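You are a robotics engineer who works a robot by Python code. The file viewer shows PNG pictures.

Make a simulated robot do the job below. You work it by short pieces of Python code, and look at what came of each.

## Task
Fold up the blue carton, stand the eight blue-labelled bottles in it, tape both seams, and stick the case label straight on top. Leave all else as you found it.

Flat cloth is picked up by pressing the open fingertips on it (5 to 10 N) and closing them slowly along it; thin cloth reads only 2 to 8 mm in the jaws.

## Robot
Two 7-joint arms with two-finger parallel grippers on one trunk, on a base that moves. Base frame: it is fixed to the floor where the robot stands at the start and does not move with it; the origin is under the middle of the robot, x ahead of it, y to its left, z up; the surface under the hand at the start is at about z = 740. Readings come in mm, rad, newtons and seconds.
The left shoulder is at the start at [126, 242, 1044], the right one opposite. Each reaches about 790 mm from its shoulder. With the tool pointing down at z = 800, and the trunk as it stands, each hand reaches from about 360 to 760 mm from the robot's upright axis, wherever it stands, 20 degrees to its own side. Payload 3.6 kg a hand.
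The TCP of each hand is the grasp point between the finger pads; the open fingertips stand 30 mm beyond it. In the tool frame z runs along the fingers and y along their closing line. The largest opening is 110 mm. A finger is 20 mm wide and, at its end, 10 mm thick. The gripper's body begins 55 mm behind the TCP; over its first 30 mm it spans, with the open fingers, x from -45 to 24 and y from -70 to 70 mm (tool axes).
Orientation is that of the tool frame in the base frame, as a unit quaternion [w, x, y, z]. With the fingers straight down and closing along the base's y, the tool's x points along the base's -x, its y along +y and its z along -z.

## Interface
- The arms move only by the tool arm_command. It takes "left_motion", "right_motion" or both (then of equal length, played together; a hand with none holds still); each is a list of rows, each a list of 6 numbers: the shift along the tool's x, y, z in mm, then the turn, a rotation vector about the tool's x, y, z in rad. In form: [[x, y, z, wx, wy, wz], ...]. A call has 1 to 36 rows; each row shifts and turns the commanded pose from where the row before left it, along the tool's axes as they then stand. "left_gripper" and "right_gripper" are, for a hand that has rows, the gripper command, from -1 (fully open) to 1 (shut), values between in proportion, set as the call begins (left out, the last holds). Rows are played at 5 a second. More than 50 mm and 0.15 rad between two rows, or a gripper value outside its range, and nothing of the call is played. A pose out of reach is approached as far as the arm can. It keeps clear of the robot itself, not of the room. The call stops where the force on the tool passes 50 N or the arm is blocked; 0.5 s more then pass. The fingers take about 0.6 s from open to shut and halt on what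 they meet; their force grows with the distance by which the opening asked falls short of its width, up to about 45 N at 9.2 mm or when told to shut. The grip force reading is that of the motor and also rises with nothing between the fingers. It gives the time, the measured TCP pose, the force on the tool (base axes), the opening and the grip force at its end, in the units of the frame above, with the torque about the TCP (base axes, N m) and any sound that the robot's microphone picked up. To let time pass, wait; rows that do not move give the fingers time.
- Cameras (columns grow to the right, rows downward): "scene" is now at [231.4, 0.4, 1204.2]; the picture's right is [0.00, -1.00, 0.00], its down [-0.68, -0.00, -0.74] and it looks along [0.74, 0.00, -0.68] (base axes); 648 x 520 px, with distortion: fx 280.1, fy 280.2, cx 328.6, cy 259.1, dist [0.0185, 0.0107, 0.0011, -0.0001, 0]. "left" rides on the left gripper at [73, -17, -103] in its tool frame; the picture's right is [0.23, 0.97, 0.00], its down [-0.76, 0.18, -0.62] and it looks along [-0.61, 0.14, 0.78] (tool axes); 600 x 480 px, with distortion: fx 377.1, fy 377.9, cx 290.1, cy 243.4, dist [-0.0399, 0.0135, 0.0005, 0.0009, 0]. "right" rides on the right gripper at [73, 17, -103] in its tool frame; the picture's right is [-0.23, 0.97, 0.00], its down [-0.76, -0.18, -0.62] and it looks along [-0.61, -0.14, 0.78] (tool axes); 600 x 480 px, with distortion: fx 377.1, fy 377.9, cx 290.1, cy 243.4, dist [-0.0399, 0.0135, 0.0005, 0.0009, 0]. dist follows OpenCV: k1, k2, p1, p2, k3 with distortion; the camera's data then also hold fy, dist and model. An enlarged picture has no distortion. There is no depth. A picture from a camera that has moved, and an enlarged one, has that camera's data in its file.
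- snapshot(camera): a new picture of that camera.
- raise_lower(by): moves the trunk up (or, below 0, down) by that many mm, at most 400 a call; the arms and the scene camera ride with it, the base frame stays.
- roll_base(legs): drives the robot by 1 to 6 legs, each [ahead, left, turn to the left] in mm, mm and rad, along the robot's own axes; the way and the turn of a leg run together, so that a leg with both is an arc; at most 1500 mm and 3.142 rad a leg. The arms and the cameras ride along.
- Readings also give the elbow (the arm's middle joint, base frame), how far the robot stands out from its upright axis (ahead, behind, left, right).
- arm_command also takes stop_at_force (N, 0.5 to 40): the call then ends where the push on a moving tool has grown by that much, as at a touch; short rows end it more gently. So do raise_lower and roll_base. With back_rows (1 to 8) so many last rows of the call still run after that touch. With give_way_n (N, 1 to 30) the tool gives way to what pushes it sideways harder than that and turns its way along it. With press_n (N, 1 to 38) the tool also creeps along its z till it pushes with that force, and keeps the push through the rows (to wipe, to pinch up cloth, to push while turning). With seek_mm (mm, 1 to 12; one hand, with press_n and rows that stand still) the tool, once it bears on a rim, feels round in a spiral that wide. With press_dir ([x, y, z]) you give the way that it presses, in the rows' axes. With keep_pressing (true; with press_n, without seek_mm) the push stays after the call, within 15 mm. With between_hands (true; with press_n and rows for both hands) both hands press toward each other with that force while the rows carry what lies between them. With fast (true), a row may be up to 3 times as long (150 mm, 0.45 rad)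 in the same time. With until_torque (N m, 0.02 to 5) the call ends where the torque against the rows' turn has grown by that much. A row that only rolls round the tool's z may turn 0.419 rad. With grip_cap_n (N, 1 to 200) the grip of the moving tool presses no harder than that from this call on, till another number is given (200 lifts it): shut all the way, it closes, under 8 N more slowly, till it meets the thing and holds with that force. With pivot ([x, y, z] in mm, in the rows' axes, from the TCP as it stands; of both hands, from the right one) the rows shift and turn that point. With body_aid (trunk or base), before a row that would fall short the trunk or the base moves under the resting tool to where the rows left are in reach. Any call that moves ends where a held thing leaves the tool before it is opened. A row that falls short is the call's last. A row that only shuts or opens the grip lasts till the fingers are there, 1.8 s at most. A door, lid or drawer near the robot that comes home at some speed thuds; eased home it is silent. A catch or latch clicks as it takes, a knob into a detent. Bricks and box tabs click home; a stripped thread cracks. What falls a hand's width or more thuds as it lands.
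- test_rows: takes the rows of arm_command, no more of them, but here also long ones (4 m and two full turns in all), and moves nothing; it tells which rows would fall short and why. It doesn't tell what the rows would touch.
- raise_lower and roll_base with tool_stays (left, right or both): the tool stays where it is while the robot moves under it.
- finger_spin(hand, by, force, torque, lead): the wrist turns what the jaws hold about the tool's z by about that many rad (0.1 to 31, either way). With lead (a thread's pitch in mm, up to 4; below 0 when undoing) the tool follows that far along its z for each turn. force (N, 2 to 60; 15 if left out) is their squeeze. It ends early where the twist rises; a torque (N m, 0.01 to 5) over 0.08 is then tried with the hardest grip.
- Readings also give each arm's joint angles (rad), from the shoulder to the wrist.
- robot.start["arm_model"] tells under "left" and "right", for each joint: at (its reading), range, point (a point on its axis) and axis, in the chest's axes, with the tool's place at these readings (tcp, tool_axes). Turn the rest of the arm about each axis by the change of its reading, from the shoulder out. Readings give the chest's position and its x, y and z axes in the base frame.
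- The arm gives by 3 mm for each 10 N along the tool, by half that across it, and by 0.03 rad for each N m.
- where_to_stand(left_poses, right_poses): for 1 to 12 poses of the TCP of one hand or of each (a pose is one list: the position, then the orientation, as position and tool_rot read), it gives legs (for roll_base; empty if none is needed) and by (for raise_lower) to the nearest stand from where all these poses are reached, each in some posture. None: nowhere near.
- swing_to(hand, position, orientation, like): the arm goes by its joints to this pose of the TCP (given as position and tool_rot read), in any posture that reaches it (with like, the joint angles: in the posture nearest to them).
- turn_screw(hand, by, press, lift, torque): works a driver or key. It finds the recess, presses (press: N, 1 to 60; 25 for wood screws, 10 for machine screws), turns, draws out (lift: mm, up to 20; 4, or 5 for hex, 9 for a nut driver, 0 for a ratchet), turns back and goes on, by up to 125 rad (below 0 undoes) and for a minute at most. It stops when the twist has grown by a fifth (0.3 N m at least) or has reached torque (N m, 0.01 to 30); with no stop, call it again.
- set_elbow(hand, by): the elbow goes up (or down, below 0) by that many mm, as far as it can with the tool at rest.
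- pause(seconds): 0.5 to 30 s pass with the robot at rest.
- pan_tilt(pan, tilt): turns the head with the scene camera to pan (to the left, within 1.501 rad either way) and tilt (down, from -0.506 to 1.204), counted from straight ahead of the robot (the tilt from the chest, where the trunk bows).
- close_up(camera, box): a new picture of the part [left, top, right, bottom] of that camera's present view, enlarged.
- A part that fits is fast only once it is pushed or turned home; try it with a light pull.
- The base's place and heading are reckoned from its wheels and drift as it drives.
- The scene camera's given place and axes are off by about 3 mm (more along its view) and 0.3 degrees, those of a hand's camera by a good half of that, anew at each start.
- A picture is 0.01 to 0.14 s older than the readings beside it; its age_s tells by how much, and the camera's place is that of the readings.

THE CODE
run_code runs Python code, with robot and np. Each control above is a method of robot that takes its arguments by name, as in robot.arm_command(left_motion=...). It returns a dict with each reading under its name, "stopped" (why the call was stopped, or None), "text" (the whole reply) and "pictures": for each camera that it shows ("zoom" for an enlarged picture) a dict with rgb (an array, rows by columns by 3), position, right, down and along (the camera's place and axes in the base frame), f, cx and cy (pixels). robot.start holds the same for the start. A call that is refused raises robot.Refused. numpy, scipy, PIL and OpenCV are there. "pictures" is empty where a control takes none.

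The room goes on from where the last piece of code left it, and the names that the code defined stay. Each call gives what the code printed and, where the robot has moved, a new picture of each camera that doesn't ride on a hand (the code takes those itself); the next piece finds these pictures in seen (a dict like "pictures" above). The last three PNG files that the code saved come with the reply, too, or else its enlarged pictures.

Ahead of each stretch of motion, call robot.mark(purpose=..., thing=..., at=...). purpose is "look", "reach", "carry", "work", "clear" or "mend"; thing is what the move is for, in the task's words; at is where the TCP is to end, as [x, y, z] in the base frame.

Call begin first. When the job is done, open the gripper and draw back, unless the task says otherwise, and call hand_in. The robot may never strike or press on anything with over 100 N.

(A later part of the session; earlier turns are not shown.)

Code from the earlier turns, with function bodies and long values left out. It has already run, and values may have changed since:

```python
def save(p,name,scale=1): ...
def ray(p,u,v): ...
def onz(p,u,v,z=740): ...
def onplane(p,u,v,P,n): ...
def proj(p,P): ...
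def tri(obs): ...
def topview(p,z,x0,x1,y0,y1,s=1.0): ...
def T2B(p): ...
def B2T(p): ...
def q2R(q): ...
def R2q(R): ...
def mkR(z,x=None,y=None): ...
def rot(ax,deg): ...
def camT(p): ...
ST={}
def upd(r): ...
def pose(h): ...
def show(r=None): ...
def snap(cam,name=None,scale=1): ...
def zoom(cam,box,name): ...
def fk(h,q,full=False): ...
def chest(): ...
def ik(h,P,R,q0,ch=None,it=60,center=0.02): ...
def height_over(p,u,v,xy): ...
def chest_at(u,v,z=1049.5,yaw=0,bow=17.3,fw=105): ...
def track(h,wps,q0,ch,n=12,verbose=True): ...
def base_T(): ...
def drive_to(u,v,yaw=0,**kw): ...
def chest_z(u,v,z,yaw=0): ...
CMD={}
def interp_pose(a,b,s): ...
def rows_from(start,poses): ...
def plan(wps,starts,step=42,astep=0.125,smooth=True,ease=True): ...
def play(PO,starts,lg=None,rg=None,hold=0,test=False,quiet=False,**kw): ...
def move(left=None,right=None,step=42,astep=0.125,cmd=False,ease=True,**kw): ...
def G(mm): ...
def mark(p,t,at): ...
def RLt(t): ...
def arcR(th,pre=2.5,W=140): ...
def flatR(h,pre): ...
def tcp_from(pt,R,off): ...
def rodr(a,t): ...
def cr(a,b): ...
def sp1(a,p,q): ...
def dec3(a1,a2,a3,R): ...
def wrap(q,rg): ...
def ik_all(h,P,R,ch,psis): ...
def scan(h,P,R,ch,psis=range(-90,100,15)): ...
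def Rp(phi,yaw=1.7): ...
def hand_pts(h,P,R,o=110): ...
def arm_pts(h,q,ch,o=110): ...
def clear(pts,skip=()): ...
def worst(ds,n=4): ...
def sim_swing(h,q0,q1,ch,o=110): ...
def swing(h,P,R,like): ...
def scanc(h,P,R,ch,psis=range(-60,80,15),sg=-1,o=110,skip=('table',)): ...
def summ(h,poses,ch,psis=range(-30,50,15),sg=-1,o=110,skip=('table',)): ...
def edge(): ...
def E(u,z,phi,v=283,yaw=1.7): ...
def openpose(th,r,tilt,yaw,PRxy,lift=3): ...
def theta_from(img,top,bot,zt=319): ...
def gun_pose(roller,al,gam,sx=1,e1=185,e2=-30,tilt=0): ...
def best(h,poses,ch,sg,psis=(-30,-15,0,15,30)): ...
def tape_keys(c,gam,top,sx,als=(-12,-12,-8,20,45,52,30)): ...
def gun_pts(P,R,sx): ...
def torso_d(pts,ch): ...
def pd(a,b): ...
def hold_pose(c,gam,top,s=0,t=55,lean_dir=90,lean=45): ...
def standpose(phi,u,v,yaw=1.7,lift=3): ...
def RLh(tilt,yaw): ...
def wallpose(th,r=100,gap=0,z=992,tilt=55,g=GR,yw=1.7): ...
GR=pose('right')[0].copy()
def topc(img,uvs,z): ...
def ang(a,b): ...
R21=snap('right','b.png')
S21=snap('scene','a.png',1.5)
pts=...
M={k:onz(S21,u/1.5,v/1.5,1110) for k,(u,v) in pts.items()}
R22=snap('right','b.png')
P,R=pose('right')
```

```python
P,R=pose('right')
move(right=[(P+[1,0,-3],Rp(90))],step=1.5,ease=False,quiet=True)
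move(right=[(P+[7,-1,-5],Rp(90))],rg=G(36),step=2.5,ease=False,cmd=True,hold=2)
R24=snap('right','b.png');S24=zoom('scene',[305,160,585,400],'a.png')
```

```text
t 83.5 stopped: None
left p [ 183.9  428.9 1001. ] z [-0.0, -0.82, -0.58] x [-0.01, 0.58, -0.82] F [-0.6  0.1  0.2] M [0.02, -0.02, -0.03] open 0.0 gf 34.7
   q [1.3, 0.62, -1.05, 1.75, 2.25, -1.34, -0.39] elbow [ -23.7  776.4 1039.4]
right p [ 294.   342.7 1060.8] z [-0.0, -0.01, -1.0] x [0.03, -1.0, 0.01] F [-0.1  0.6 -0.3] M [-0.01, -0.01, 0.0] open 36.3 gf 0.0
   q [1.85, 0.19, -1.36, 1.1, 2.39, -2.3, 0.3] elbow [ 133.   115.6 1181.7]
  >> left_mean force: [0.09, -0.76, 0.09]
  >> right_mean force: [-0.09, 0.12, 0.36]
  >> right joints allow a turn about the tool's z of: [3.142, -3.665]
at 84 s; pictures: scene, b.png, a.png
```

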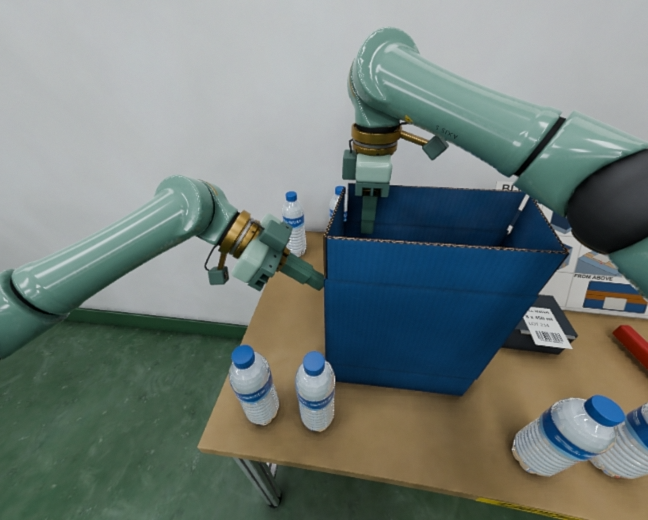

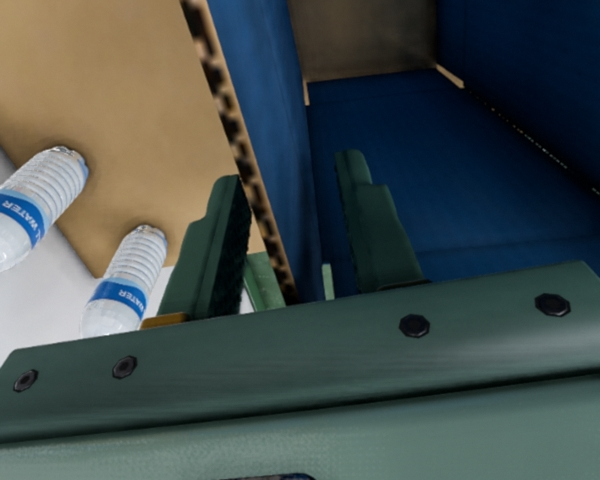

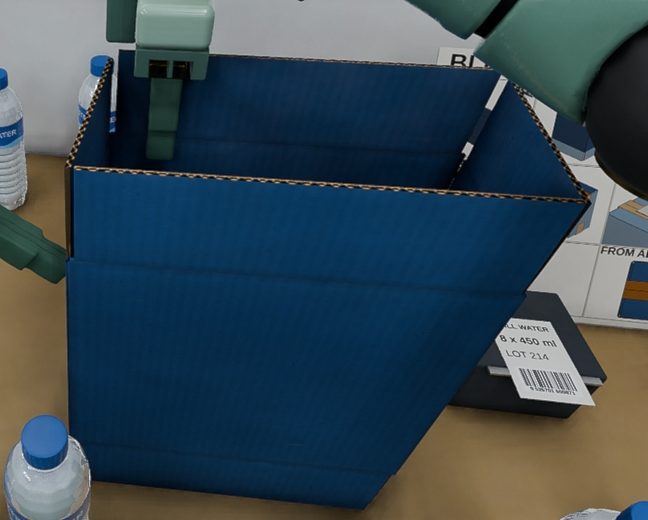

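```python
def line_plane(img,a,b):
    o,r1=ray(img,*a);_,r2=ray(img,*b);n=np.cross(r1,r2);return o,n/np.linalg.norm(n)
o,n=line_plane(R24,(195,10),(290,295))
e=[onplane(S24,*uv,o,n) for uv in[(120,51),(300,59.5),(497,69)]];print(e)
zt=1106
M={k:onz(S24,*uv,zt) for k,uv in {'A':(75,168),'B':(586,201),'C':(497,69),'D':(120,51)}.items()}
for k in M: print(k,M[k])
print('AB',ang(M['A'],M['B']),'DC',ang(M['D'],M['C']),'AD',ang(M['A'],M['D']),'BC',ang(M['B'],M['C']))
print('bottom B',onz(S24,362,509,740),onz(S24,100,484,740))
b0=onz(S24,362,509,740)
print('B top',height_over(S24,586,201,b0[:2]),'crease',height_over(S24,523,296,b0[:2]),'low crease',height_over(S24,392,474,b0[:2]))
```

```text
[array([ 289.8,  379.5, 1108.7]), array([ 293.4,  253. , 1109.1]), array([ 297.2,  121.4, 1109.4])]
A [ 150.1  392.5 1106. ]
B [ 158.7  125.2 1106. ]
C [ 304.3  117.4 1106. ]
D [ 295.3  379.9 1106. ]
AB -88.17394586965314 DC -88.03639996353492 AD -4.9855749581297175 BC -3.0846222446279072
bottom B [156.5 129.  740. ] [146.4 368.8 740. ]
B top [ 155.6  127.8 1108.3] crease [ 154.2  126.2 1036.5] low crease [154.7 126.8 812.3]
at 84 s; pictures: none, as the robot has not moved
```

```python
GM=np.array([294.5,250,1057.])
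move(right=[([294.5,320,1059],Rp(90,1.8)),(GM,Rp(90,1.8))],quiet=True)
move(right=[(GM,Rp(90,1.8))],rg=1,hold=3,quiet=True)
GR=GM+rot([0,0,1],1.8)@np.array([0,94,0])
mark("work","blue carton",wallpose(146,g=GR)[0])
ths=(88,95,105,118,130,139,146)
move([wallpose(88,g=GR,gap=6)]+[wallpose(t,g=GR) for t in ths[1:]],[(GM+[0,0,3],Rp(90,1.8))],cmd='right',step=20,astep=0.11,hold=2)
S25=snap('scene','c.png',1.5)
A_,B_,D_=[onz(S25,u,v,1112) for u,v in[(430,224),(578,224),(347,184)]]
move(left=[wallpose(t,g=GR) for t in(130,115,100,92)]+[wallpose(90,g=GR,gap=15)],cmd=True,step=22,astep=0.12,hold=2)
R26=snap('right','b.png');S26=zoom('scene',[305,160,585,400],'a.png')
```

```text
t 88.4 stopped: None
left p [ 208.5  324.9 1002.2] z [0.62, -0.53, -0.58] x [-0.44, 0.38, -0.82] F [-15.8  15.2  -1.7] M [0.2, 0.19, -0.03] open 0.0 gf 34.6
   q [1.31, 0.33, -1.22, 2.01, 1.03, -1.38, 1.12] elbow [  19.4  691.2 1024.7]
right p [ 300.4  240.8 1063.2] z [0.02, -0.03, -1.0] x [0.02, -1.0, 0.03] F [ 15.2 -14.1   4.7] M [-0.57, -0.58, 0.01] open 3.0 gf 44.8
   q [1.85, 0.47, -1.37, 1.33, 2.42, -2.34, 0.27] elbow [ 122.2   27.4 1177.3]
  >> left_mean force: [-18.0, 12.43, -2.0]
  >> right_mean force: [16.78, -12.41, 3.55]
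  >> left joints allow a turn about the tool's z of: [5.934, -2.443]
  >> right joints allow a turn about the tool's z of: [3.316, -3.665]
t 90.7 stopped: None
left p [ 187.1  428.6 1000.6] z [0.03, -0.82, -0.57] x [-0.02, 0.57, -0.82] F [-1.2  0.6  0.1] M [-0.0, -0.01, 0.0] open 0.0 gf 35.0
   q [1.32, 0.64, -1.09, 1.75, 2.24, -1.27, -0.41] elbow [ -23.3  778.5 1045.4]
right p [ 295.2  246.8 1061.5] z [0.0, 0.0, -1.0] x [0.03, -1.0, 0.0] F [-0.1 -0.3 -2.4] M [0.04, -0.15, -0.01] open 3.0 gf 44.9
   q [1.84, 0.47, -1.36, 1.34, 2.44, -2.32, 0.27] elbow [ 121.6   23.3 1177.7]
  >> left_mean force: [-0.37, -0.2, 0.11]
  >> right_mean force: [0.06, 0.03, -1.45]
  >> left joints allow a turn about the tool's z of: [3.316, -4.014]
at 91 s; pictures: scene, c.png, b.png, a.png
```

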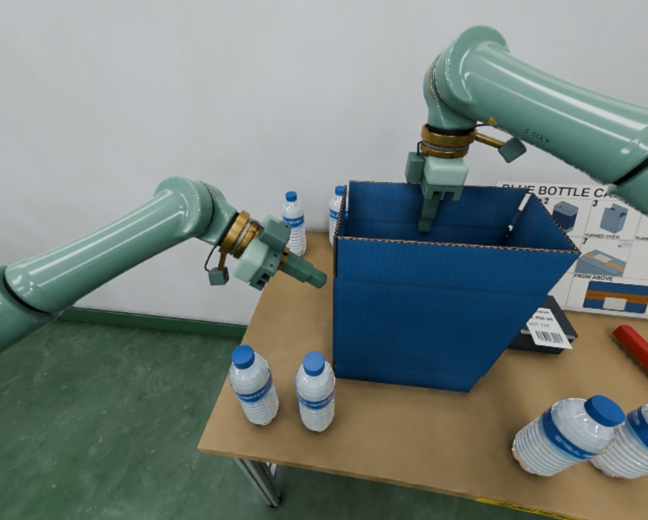

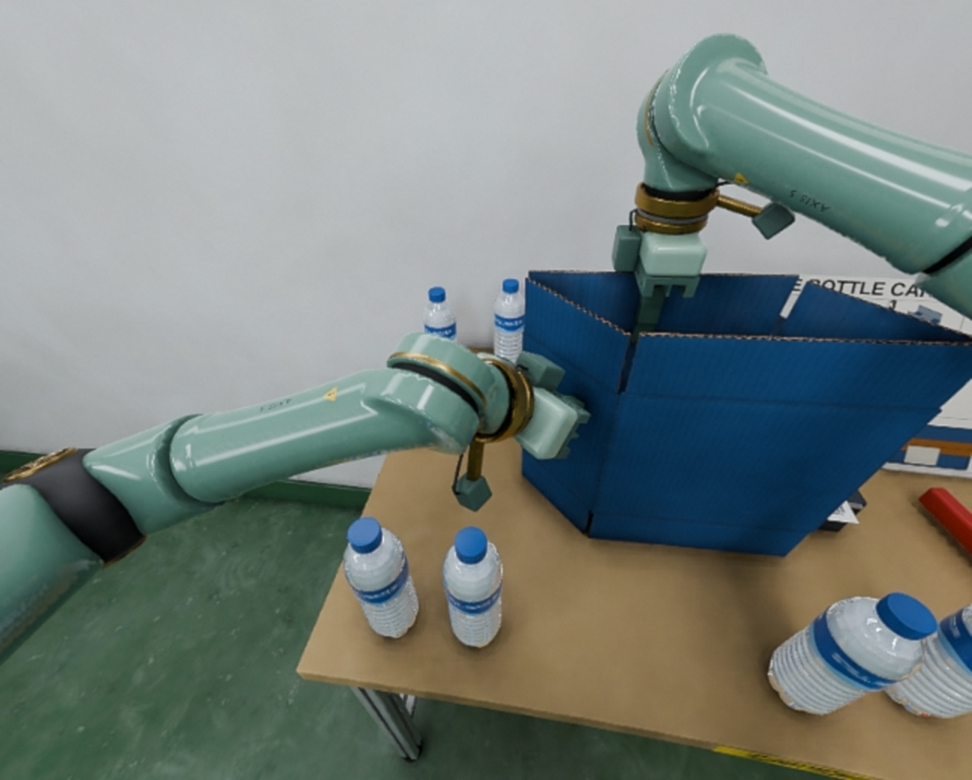

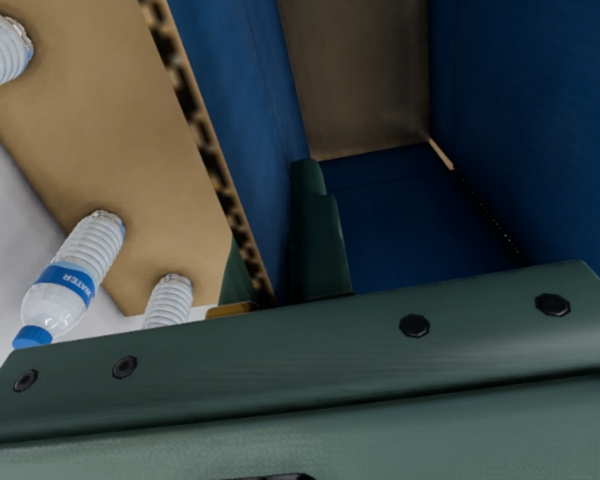

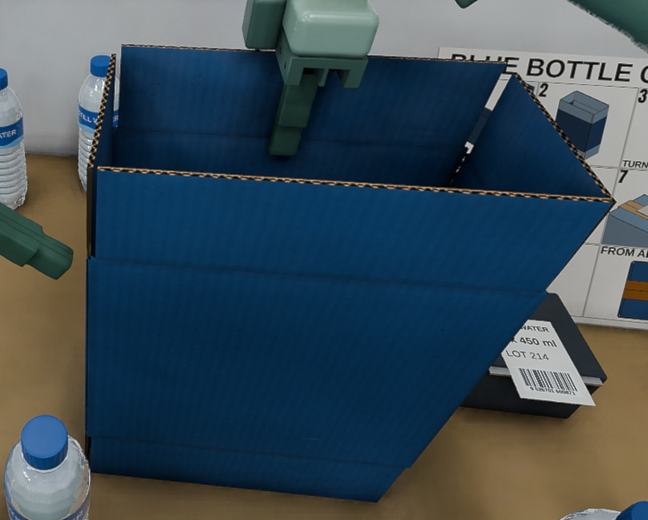

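```python
zt=1112.5
M={k:onz(S26,*uv,zt) for k,uv in {'A':(98,168),'B':(611,200),'C':(505,63),'D':(122,45),'Am':(91,166),'Dm':(114,54),'Bm':(612,198),'Cm':(514,74)}.items()}
for k in M: print(k,M[k])
print('AB',ang(M['A'],M['B']),'DC',ang(M['D'],M['C']),'AD',ang(M['A'],M['D']),'BC',ang(M['B'],M['C']),ang(M['Am'],M['Dm']),ang(M['Bm'],M['Cm']))
P,R=pose('right')
a,b=[R.T@(onz(R26,*uv,746)-P) for uv in[(323,161),(429,141)]];print(a,b,np.degrees(np.arctan2(b[1]-a[1],a[0]-b[0])))
for k in M: print(k,R.T@(M[k]-P))
print([onz(S25,u/1.5,v/1.5,1114) for u,v in[(641,336),(960,342),(530,272),(797,276)]])
```

```text
A [ 143.4  378.8 1112.5]
B [ 152.5  119.6 1112.5]
C [ 300.7  116.2 1112.5]
D [ 291.8  378.2 1112.5]
Am [ 144.7  382.8 1112.5]
Dm [ 277.   382.6 1112.5]
Bm [ 154.3  118.3 1112.5]
Cm [ 285.   116.3 1112.5]
AB -87.99803024514873 DC -88.06264897952644 AD -0.24612480490793295 BC -1.2886046369429005 -0.07917422455129794 -0.8715080353138107
[-137.3    8.2  315.5] [-140.1  134.5  315.5] 88.75223336848872
A [-136.4  147.9  -51. ]
B [123.1 146.3 -51. ]
C [130.7  -1.6 -51. ]
D [-131.4   -0.4  -51. ]
Am [-140.3  146.5  -51. ]
Dm [-136.2   14.2  -51. ]
Bm [124.4 144.6 -51. ]
Cm [130.2  14.  -51. ]
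[array([ 183.6,  273.5, 1114. ]), array([ 207.1,   32.7, 1114. ]), array([ 287.6,  372.2, 1114. ]), array([ 312.8,  108. , 1114. ])]
at 91 s; pictures: none, as the robot has not moved
```

```python
P,R=pose('right');c0=P+R@np.array([-4,73.5,0]);print(c0)
def yawed(a,dz): Y=rot([0,0,1],a);return (c0+Y@(P-c0)+[0,0,dz],Y@Rp(90,1.8))
wr=[yawed(0,3),yawed(8,3),yawed(20,3),yawed(34,3),yawed(48,3),yawed(48,-1)]
GAM=-88.2+48
def CY(): return rot([0,0,1],GAM)
def Rdown(xdir_deg,lean=0,lean_dir=0):
    d=rot([0,0,1],lean_dir)@np.array([1.,0,0]);ax=np.cross([0,0,1.],d)
    return rot(ax,lean)@mkR([0,0,-1],x=rot([0,0,1],xdir_deg)@np.array([1.,0,0]))
wl=[([185,470,1015],RLh(52,2)),([175,490,1050],RLh(42,-5)),([160,480,1090],Rdown(75,28,90)),([140,455,1115],Rdown(62,18,100)),([120,425,1125],Rdown(50,10,120)),([115,415,1125],Rdown(50,8,130))]
move(wl,wr,test=True)
ch=chest_z(-298,328,1250,8)
for h,s,xd,ln,ld in(('left',-1,50,8,140),('right',1,-130,12,-150)):
    summ(h,[(np.r_[c0[:2],z]+CY()@np.array([s*d,0,0]),Rdown(xd,ln,ld)) for d,z in((160,1125),(100,1070),(105,1040))],ch,o=0)
```

```text
[ 221.6  248.7 1061.5]
every row is in reach
   l -30:b3=159/0.5 -15:b3=159/0.6 0:b3=159/0.6 15:b3=159/0.6 30:b3=159/0.5 45:b3=159/0.3 q4=1.77
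   l -30:b3=135/0.4 -15:b3=135/0.4 0:b3=135/0.4 15:b3=135/0.4 30:b3=135/0.4 45:b3=135/0.3 q4=1.49
   l -30:b3=110/0.4 -15:b3=110/0.4 0:b3=110/0.5 15:b3=110/0.4 30:b3=110/0.4 45:b3=110/0.3 q4=1.52
   r -30:b1=213/0.7 -15:b1=247/0.8 0:card252/0.7 15:card252/0.6 30:card252/0.4 45:card252/0.1 q4=1.15
   r -30:b1=168/0.7 -15:b2=210/0.9 0:b1=239/0.9 15:b1=239/0.7 30:b1=239/0.4 30:b1=239/0.0 45:b1=239/0.1 q4=1.44
   r -30:b1=155/0.8 -15:b2=195/1.0 0:b1=215/0.9 15:b1=215/0.7 30:b1=215/0.4 45:b1=215/0.1 q4=1.41
at 91 s; pictures: scene
```

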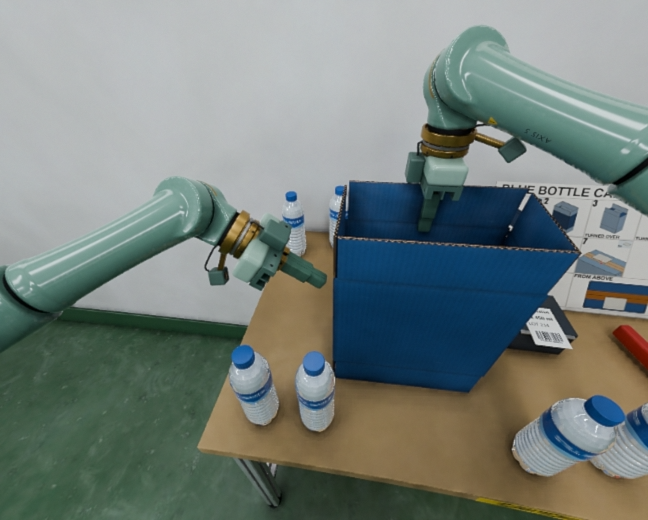

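```python
mark("carry","blue carton",wr[-1][0])
move(wl,wr,step=30,astep=0.11,quiet=True)
P2,R2=pose('right')
move(right=[(P2+[0,0,-4],R2)],step=2,ease=False,hold=1)
mark("clear","blue carton",P2+[0,0,100])
move(right=[(CMD['right'][0],R2)],cmd=True,rg=G(30),hold=1,quiet=True)
show(robot.raise_lower(by=100,tool_stays="left"))
S27=snap('scene','a.png',1.5)
```

```text
t 94.7 stopped: None
left p [ 116.9  416.6 1125.7] z [0.09, -0.11, -0.99] x [0.64, 0.76, -0.03] F [-0.4  0.2 -0.1] M [0.01, 0.03, -0.02] open 0.0 gf 34.7
   q [2.05, 0.37, -1.35, 1.84, 2.56, -2.07, -0.18] elbow [  24.5  706.3 1241.2]
right p [ 273.9  303.  1056.5] z [-0.0, -0.01, -1.0] x [0.76, -0.65, 0.0] F [ 1.5 -0.   3.9] M [-0.07, -0.06, 0.02] open 3.0 gf 44.8
   q [1.76, 0.33, -1.23, 1.35, 2.45, -2.46, -0.34] elbow [ 131.7   69.2 1156.6]
  >> right joints allow a turn about the tool's z of: [4.189, -2.967]
t 98.2 stopped: None
left p [ 117.8  417.1 1125.9] z [0.09, -0.11, -0.99] x [0.64, 0.76, -0.03] F [ 0.2  0.4 -0.2] M [0.03, -0.03, 0.03] open 0.0 gf 34.6
   q [1.71, 0.38, -1.4, 1.86, 2.24, -1.97, -0.28] elbow [   9.2  708.  1263.8]
right p [ 271.9  303.9 1155.1] z [0.0, -0.01, -1.0] x [0.76, -0.65, 0.0] F [-0.2 -0.5  0.2] M [0.02, -0.01, -0.01] open 29.6 gf 0.1
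   q [1.78, 0.29, -1.42, 1.17, 2.39, -2.23, -0.62] elbow [ 102.5   79.2 1287.2]
at 98 s; pictures: scene, a.png
```

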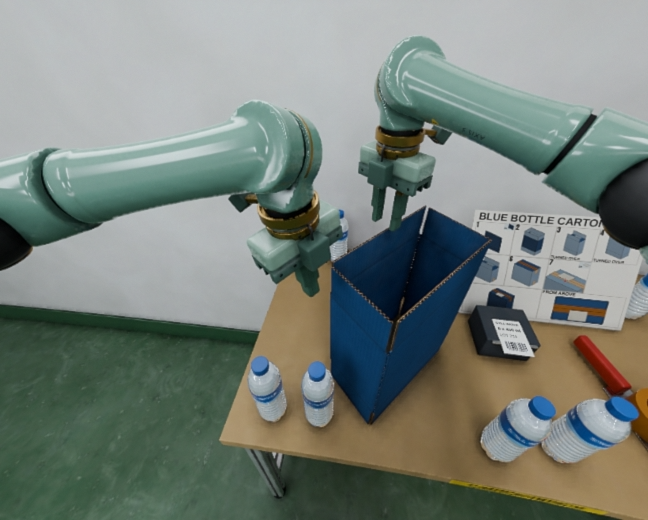

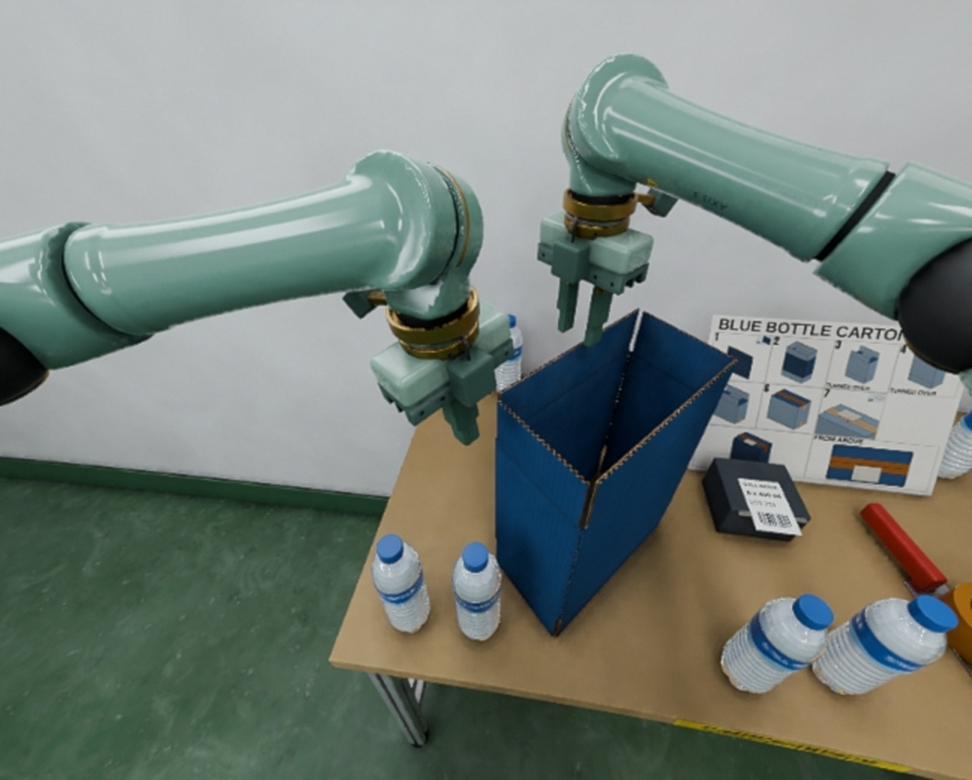

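```python
Z27=zoom('scene',[315,190,505,342],'a.png')
print(chest())
```

```text
(array([-262.4,  333.3, 1249.3]), array([[ 1. , -0.1,  0.1],
       [ 0.1,  1. ,  0. ],
       [-0.1,  0. ,  1. ]]))
at 98 s; pictures: a.png
```

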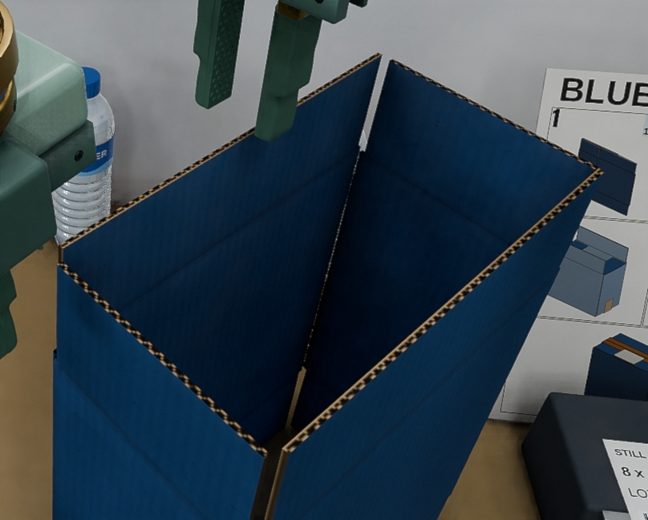

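```python
M={k:onz(Z27,*uv,1109) for k,uv in {'D':(61,246),'C':(380,55),'A':(285,450),'B':(602,172)}.items()}
m={k:onz(Z27,*uv,1106) for k,uv in {'Dm':(60,265),'Am':(265,452),'Cm':(391,60),'Bm':(596,167)}.items()}
cc=np.mean(list(M.values()),0);GAM=(ang(M['D'],M['C'])+ang(M['A'],M['B']))/2;print(cc,GAM)
for k,X in {**M,**m}.items(): print(k,CY().T@(X-cc))
print(onz(S27,557/1.5,636/1.5,740),CY().T@(onz(S27,557/1.5,636/1.5,740)-cc))
for k,uv in {'Cslot':(361,149),'Dslot':(55,352)}.items(): print(k,CY().T@(onz(Z27,*uv,1035)-cc))
```

```text
[ 225.7  253.7 1109. ] -40.46726868215971
D [-124.4   71.7    0. ]
C [138.9  72.    0. ]
A [-138.8  -71.7    0. ]
B [124.3 -72.    0. ]
Dm [-131.4   64.6   -3. ]
Am [-143.2  -66.2   -3. ]
Cm [143.7  66.6  -3. ]
Bm [131.  -66.9  -3. ]
[ 76.9 287.8 740. ] [-135.3  -70.6 -369. ]
Cslot [145.9  71.7 -74. ]
Dslot [-126.7   72.9  -74. ]
at 98 s; pictures: none, as the robot has not moved
```

```python
upd(robot.pause(seconds=6))
Z28=zoom('scene',[315,190,505,342],'a.png')
```

```text
at 104 s; pictures: scene, a.png
```

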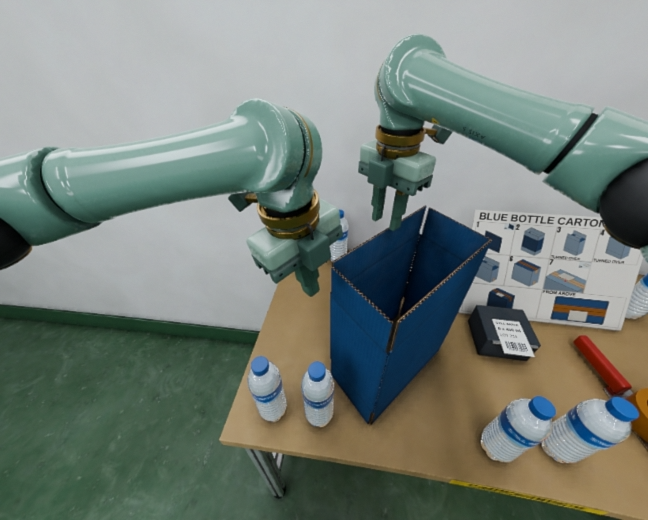

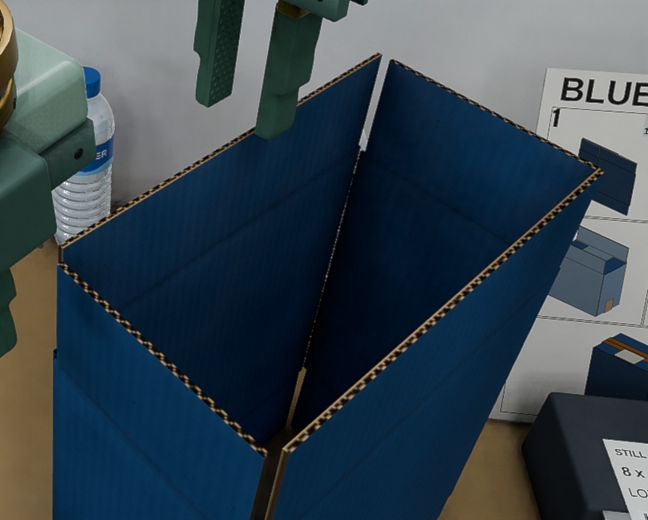

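```python
CC=np.array([cc[0],cc[1],0.])
def C(s,t,z): return CC+CY()@np.array([s,t,z])
def minor_pose(sg,f,r,zh=1036,gap=0,lean=0,sh=137.3):
    f_=np.radians(f);s=sh-r*np.sin(f_)+(1.5+gap)*np.cos(f_)+(10 if f<=90 else -10);z=zh+r*np.cos(f_)+(1.5+gap)*np.sin(f_)
    R=Rdown(GAM+90 if sg<0 else GAM-90,lean,180)
    return (C(sg*s,0,z)-30*R[:,2],R)
wr=[(C(90,20,1160),Rdown(GAM-50,4,180)),(C(165,0,1152),Rdown(GAM-90,8,180)),minor_pose(1,0,52,gap=12,lean=8)]
wl=[(C(-175,30,1122),Rdown(GAM+90,5,140)),(C(-170,10,1120),Rdown(GAM+90,2,140)),minor_pose(-1,0,52,gap=12)]
seq=[(0,52,2,8),(15,52,0,6),(30,52,0,4),(45,52,0,2),(60,52,0,0),(75,52,0,0),(89,52,0,0)]
wl2=[minor_pose(-1,f,r,gap=g) for f,r,g,ln in seq];wr2=[minor_pose(1,f,r,gap=g,lean=ln) for f,r,g,ln in seq]
move(wl+wl2,wr+wr2,test=True)
mark("reach","blue carton",wr[-1][0])
move(wl,wr,rg=G(1),lg=G(1),astep=0.14,quiet=True)
mark("work","blue carton",wr2[-1][0])
move(wl2,wr2,step=14,cmd=True,hold=2)
Z29=zoom('scene',[300,170,520,346],'a.png');snap('left','b.png');snap('right','c.png');
```

```text
every row is in reach
t 109.6 stopped: None
left p [ 155.2  315.9 1070.9] z [0.01, 0.0, -1.0] x [0.65, 0.76, 0.01] F [1.7 0.3 6.1] M [-0.0, -0.09, 0.01] open 0.0 gf 34.8
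   q [1.66, -0.04, -1.52, 1.36, 2.2, -1.99, -0.37] elbow [  36.4  580.2 1245.9]
right p [ 298.6  192.9 1070.2] z [-0.01, 0.0, -1.0] x [-0.65, -0.76, 0.0] F [-2.8 -0.1  3.4] M [0.04, 0.11, 0.03] open 0.0 gf 34.3
   q [1.77, 0.56, -1.71, 1.27, 2.27, -1.84, 0.55] elbow [  86.8   -3.9 1270.5]
  >> left_mean force: [0.96, 0.35, 5.32]
  >> right_mean force: [-2.07, -0.61, 4.41]
  >> left joints allow a turn about the tool's z of: [3.142, -4.014]
  >> right joints allow a turn about the tool's z of: [2.793, -4.014]
at 110 s; pictures: scene, a.png, b.png, c.png
```

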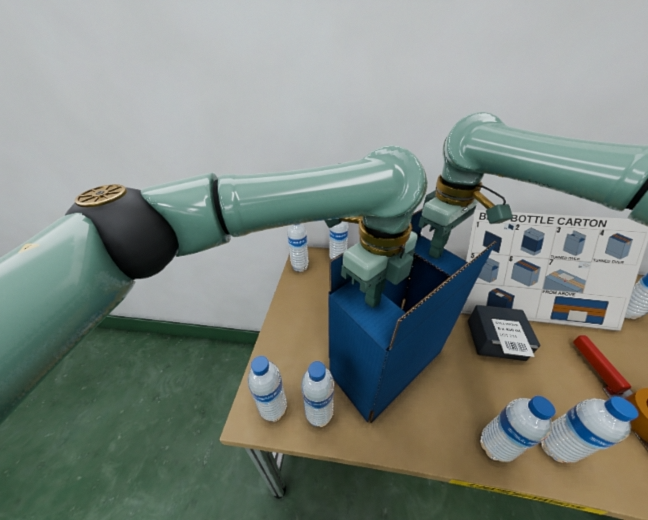

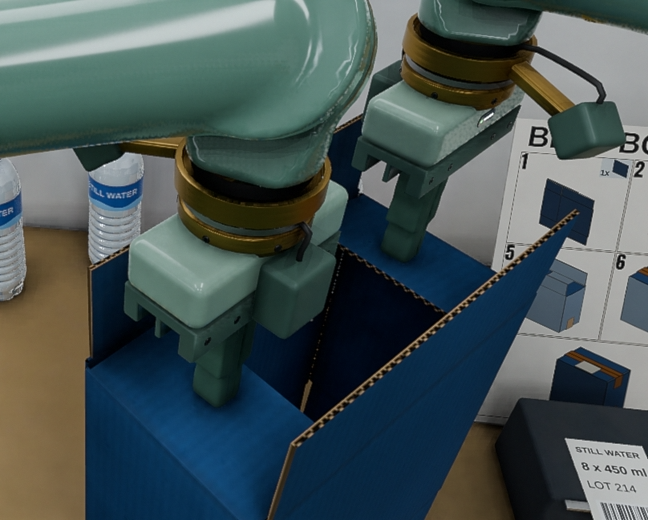

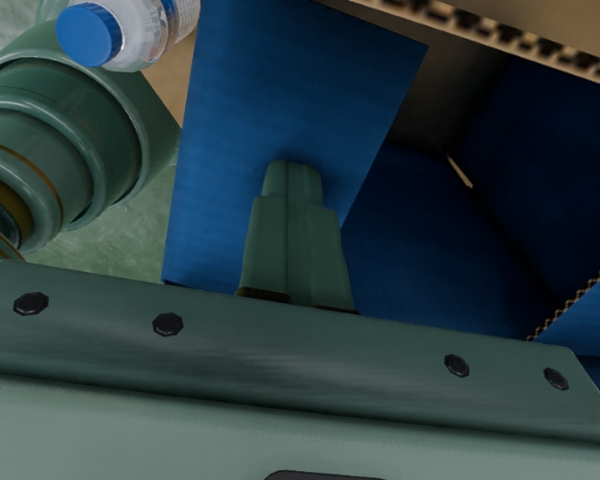

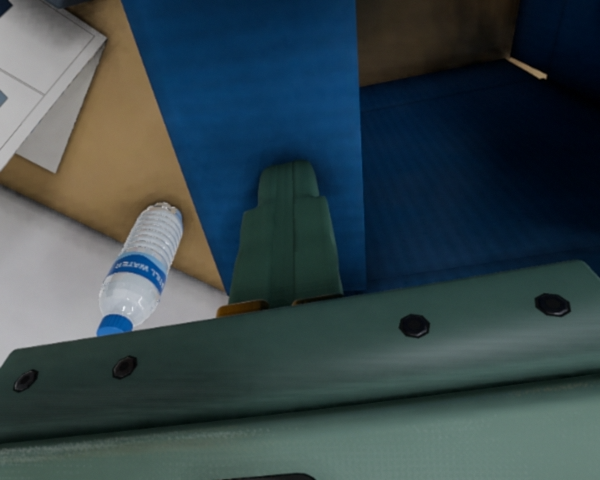

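```python
seq=[(100,32),(110,32),(120,32),(130,32),(140,32),(146,32)]
wl2=[minor_pose(-1,f,r) for f,r in seq];wr2=[minor_pose(1,f,r) for f,r in seq]
mark("work","blue carton",wr2[-1][0])
move(wl2,wr2,step=4,cmd=True,stop_at_force=9,ease=False,hold=2)
Z29=zoom('scene',[300,170,520,346],'a.png');L30=snap('left','b.png');R30=snap('right','c.png');
```

```text
t 112.0 stopped: None
left p [ 146.1  323.4 1041.2] z [0.01, 0.0, -1.0] x [0.65, 0.76, 0.01] F [ 3.8 -5.  -0.4] M [-0.13, -0.11, -0.03] open 0.0 gf 35.2
   q [1.6, 0.0, -1.54, 1.44, 2.12, -1.94, -0.36] elbow [  35.8  592.5 1226.4]
right p [ 305.6  185.1 1041.9] z [-0.01, 0.01, -1.0] x [-0.65, -0.76, -0.0] F [-5.6  4.8  0.5] M [0.17, 0.13, -0.07] open 0.0 gf 33.8
   q [1.71, 0.56, -1.7, 1.23, 2.21, -1.79, 0.49] elbow [  86.8   -1.5 1253.4]
  >> left_mean force: [5.01, -3.44, 0.34]
  >> right_mean force: [-5.05, 3.44, 0.26]
  >> left joints allow a turn about the tool's z of: [2.967, -4.014]
  >> right joints allow a turn about the tool's z of: [2.793, -3.84]
at 112 s; pictures: scene, a.png, b.png, c.png
```

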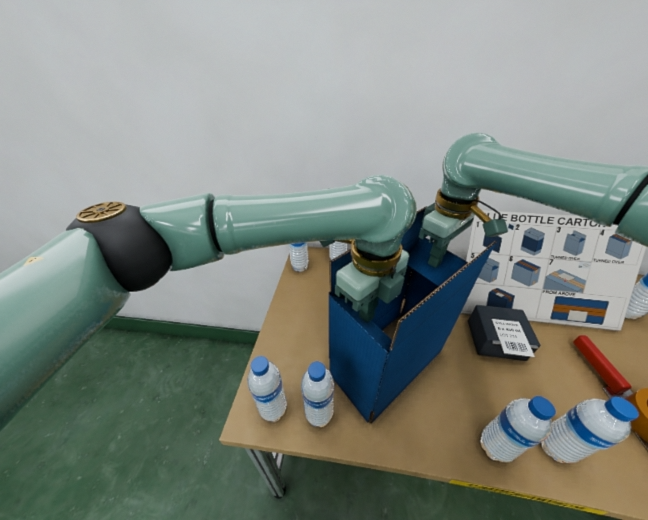

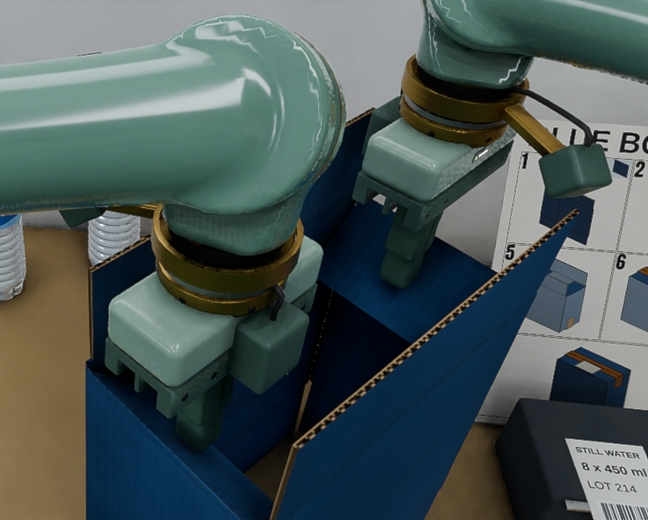

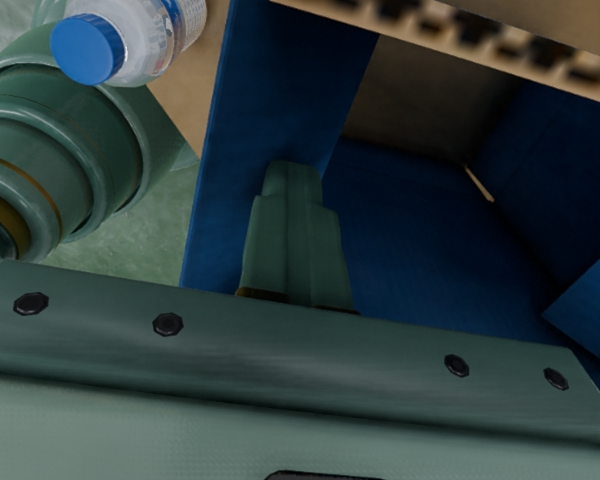

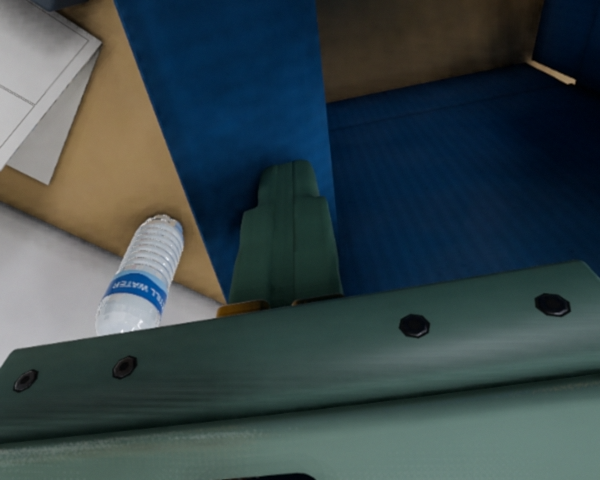

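```python
mark("clear","blue carton",C(95,-10,1152))
RLm=Rdown(GAM+90);RRm=Rdown(GAM-90)
wl=[minor_pose(-1,125,32),minor_pose(-1,100,32),(C(-94,0,1100),RLm),(C(-90,10,1152),RLm)]
wr=[minor_pose(1,125,32),minor_pose(1,100,32),(C(94,0,1100),RRm),(C(90,-10,1152),RRm)]
move(wl,wr,step=25,cmd=True,hold=1)
Z31=zoom('scene',[315,190,505,342],'a.png');L31=snap('left','b.png');R31=snap('right','c.png');
```

```text
t 113.7 stopped: None
left p [ 162.7  318.8 1150.7] z [0.0, 0.0, -1.0] x [0.65, 0.76, 0.0] F [ 0.3 -0.3  0.3] M [0.03, 0.02, 0.02] open 0.0 gf 34.9
   q [1.83, -0.05, -1.48, 1.28, 2.42, -2.1, -0.35] elbow [  32.4  573.3 1301.1]
right p [ 288.8  186.6 1152.2] z [-0.0, 0.0, -1.0] x [-0.65, -0.76, 0.0] F [-0.3 -0.8  0.6] M [0.03, -0.01, 0.01] open 0.0 gf 34.2
   q [1.93, 0.57, -1.7, 1.29, 2.45, -2.01, 0.65] elbow [  77.4   -8.3 1316.3]
  >> left joints allow a turn about the tool's z of: [3.142, -3.84]
  >> right joints allow a turn about the tool's z of: [2.793, -4.189]
at 114 s; pictures: scene, a.png, b.png, c.png
```

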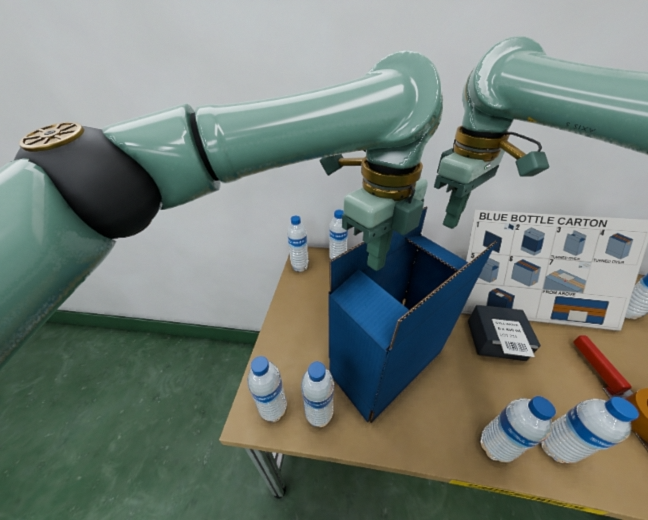

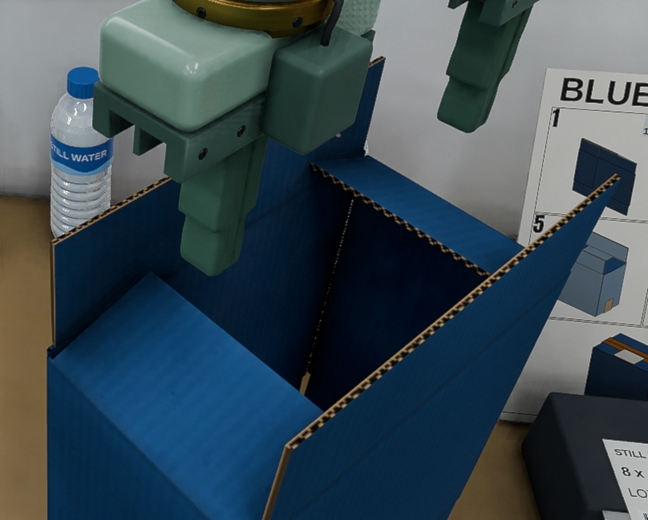

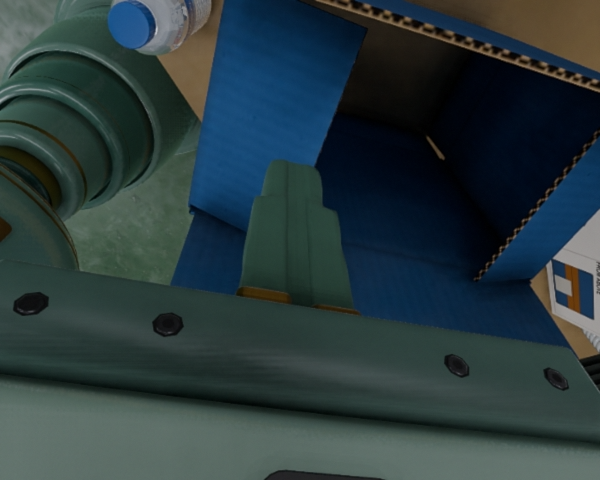

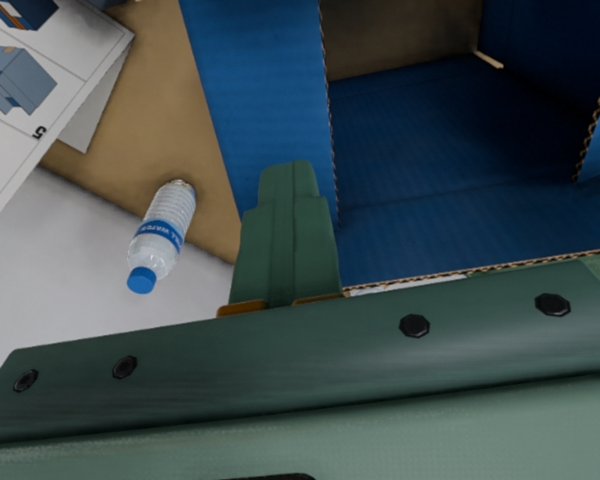

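```python
def Cf(X): return CY().T@(np.array(X)-CC)
for nm,obs in {'Lmin tip':[(Z31,152,272),(L31,368,28)],'Rmin tip':[(Z31,311,165),(R31,339,228)],'Lmin tip2':[(R31,573,181),(L31,262,240)]}.items():
    X,e=tri(obs);print(nm,Cf(X),e)
for k,uv in {'D':(53,241),'C':(384,58),'A':(287,446),'B':(618,176)}.items(): print(k,Cf(onz(Z31,*uv,1109)))
for k,uv in {'Dslot':(50,352),'Cslot':(366,155)}.items(): print(k,Cf(onz(Z31,*uv,1036)))
print(Cf(onz(L31,191,207,1036)),Cf(onz(L31,530,281,1036)))
```

```text
Lmin tip [ -67.2   62.2 1063.1] [0.1, 0.1]
Rmin tip [  75.3   64.7 1060.2] [0.8, 0.8]
Lmin tip2 [ -63.4    5.2 1122.7] [40.3, 40.3]
D [-124.6   77.  1109. ]
C [ 137.7   68.4 1109. ]
A [-136.5  -71.  1109. ]
B [ 127.2  -79.  1109. ]
Dslot [-129.   74. 1036.]
Cslot [ 141.4   65.  1036. ]
[-142.4  -71.6 1036. ] [ 130.9  -80.8 1036. ]
at 114 s; pictures: none, as the robot has not moved
```

```python
CC=C(1,-1.2,0);GAM-=1.8;print(CC,GAM)
def major_pose(sg,f,r,R,s=-100,zh=1037.5,th=72.5,gap=0):
    f_=np.radians(f);n=CY()@np.array([0,sg*np.cos(f_),np.sin(f_)])
    Q=C(s,sg*(th-r*np.sin(f_)),zh+r*np.cos(f_))+n*(1.5+gap+10*abs(n@R[:,0])+9*abs(n@R[:,1]))
    return (Q-30*R[:,2],R)
def RLmaj(l): return Rdown(GAM+90,l,75)
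def RRmaj(l): return Rdown(GAM-90,l,-108)
wl=[(C(-98,60,1155),RLmaj(8)),(C(-100,105,1148),RLmaj(15)),major_pose(1,0,54,RLmaj(18),gap=12)]
wr=[(C(40,-60,1160),RRmaj(12)),(C(-70,-118,1150),RRmaj(28)),major_pose(-1,0,54,RRmaj(35),gap=12)]
seq=[(0,54,1.5,18,35),(8,54,0,18,35),(16,54,0,18,36),(24,54,0,18,37),(32,53,0,17,38),(45,52,0,15,40),(60,50,0,12,42),(75,47,0,9,44),(88,45,0,7,45)]
wl2=[major_pose(1,f,r,RLmaj(a),gap=g) for f,r,g,a,b in seq];wr2=[major_pose(-1,f,min(r,54-f*0.17),RRmaj(b),gap=g) for f,r,g,a,b in seq]
move(wl+wl2,wr+wr2,test=True)
ch=chest()
def pair_clear(a,b,ol=0,or_=0,ch=None):
    ch=ch or chest()
    ql=[s[1] for s in ik_all('left',*a,ch,[10]) if s[1][5]<0];qr=[s[1] for s in ik_all('right',*b,ch,[10]) if s[1][5]*np.sign(ST['right_joint angles'][5])>0]
    if not ql or not qr: return None
    return round(pd(arm_pts('left',ql[0],ch,ol),arm_pts('right',qr[0],ch,or_)))
print([pair_clear(a,b) for a,b in zip(wl+wl2,wr+wr2)],pair_clear((C(-100,0,1070),RLmaj(0)),wr2[-1]))
```

```text
[225.6 252.2   0. ] -42.26726868215971
every row is in reach
[58, 181, 176, 155, 136, 120, 104, 90, 70, 54, 47, 46] 11
at 114 s; pictures: scene
```

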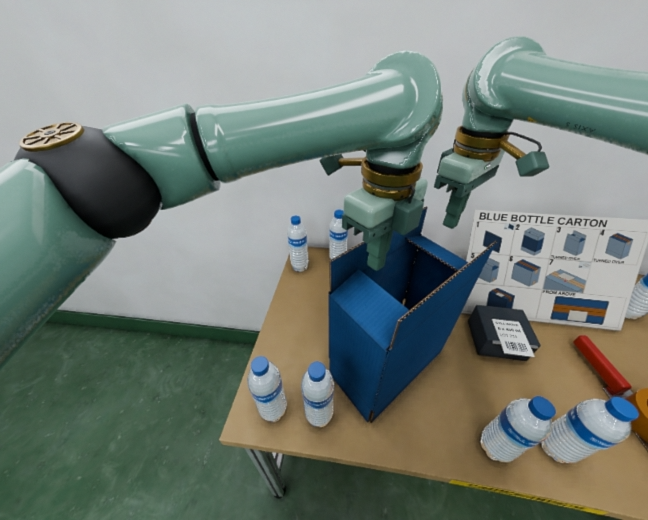

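```python
mark("reach","blue carton",wr[-1][0])
move(wl,wr,astep=0.14,quiet=True)
mark("work","blue carton",wr2[-1][0])
move(wl2[:5],wr2[:5],step=5,cmd=True,ease=False,stop_at_force=14,hold=2)
Z32=zoom('scene',[300,190,500,350],'a.png');snap('left','b.png');snap('right','c.png');
```

```text
t 117.5 stopped: stopped in row 7 (right hand): the force on the tool changed by as much as was asked; the commanded pose now lies on the row's line, as far along as the tool got
left p [ 207.7  386.5 1122.4] z [-0.07, -0.29, -0.95] x [0.66, 0.7, -0.27] F [2.9 2.8 1.1] M [0.09, -0.08, 0.02] open 0.0 gf 34.5
   q [1.59, 0.18, -1.26, 1.27, 2.31, -2.0, -0.69] elbow [  29.4  647.6 1234.3]
right p [  96.1  247.8 1115.3] z [0.17, 0.55, -0.82] x [-0.62, -0.58, -0.53] F [-2.4 -3.8  0.7] M [-0.08, 0.09, -0.01] open 0.0 gf 34.4
   q [1.71, 1.08, -1.54, 2.38, 1.84, -1.17, 0.96] elbow [  -3.  -139.  1257.4]
  >> left joints allow a turn about the tool's z of: [2.793, -4.189]
  >> right joints allow a turn about the tool's z of: [2.094, -4.014]
  >> stopped in row 7 (right hand): the force on the tool changed by as much as was asked; the commanded pose now lies on the row's line, as far along as the tool got
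at 118 s; pictures: scene, a.png, b.png, c.png
```

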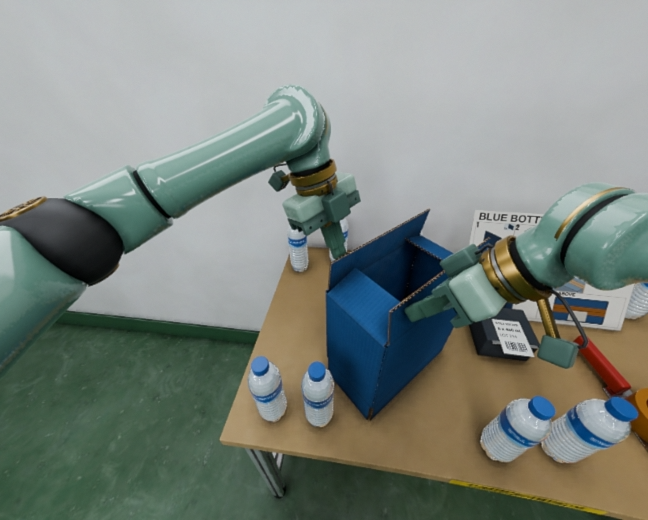

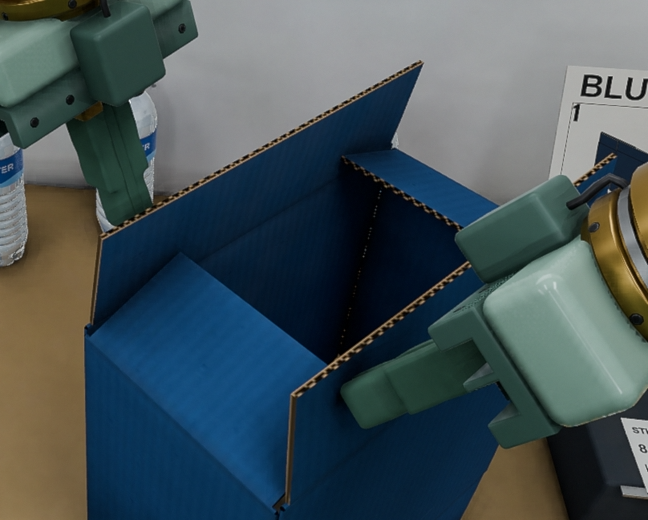

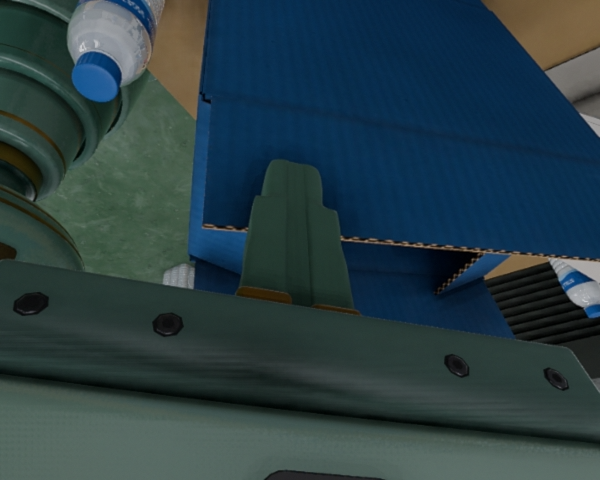

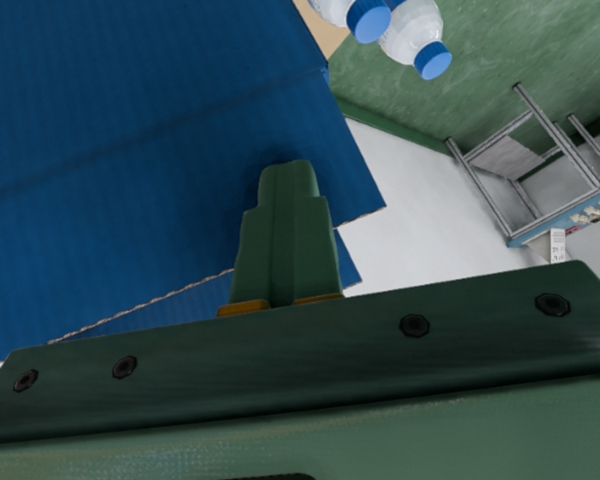

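```python
mark("mend","blue carton",C(95,0,1110))
RLm=Rdown(GAM+90);RRm=Rdown(GAM-90)
wl=[major_pose(1,0,58,RLmaj(17),gap=8),(C(-98,95,1152),RLmaj(12)),(C(-95,30,1154),RLmaj(3)),(C(-95,0,1148),RLm)]
wr=[major_pose(-1,0,58,RRmaj(34),gap=8),(C(-70,-112,1152),RRmaj(26)),(C(60,-45,1158),RRmaj(8)),(C(95,0,1148),RRm)]
move(wl,wr,astep=0.14,quiet=True)
Z33=zoom('scene',[315,190,505,342],'a.png');L33=snap('left','b.png');R33=snap('right','c.png');
```

```text
at 120 s; pictures: scene, a.png, b.png, c.png
```

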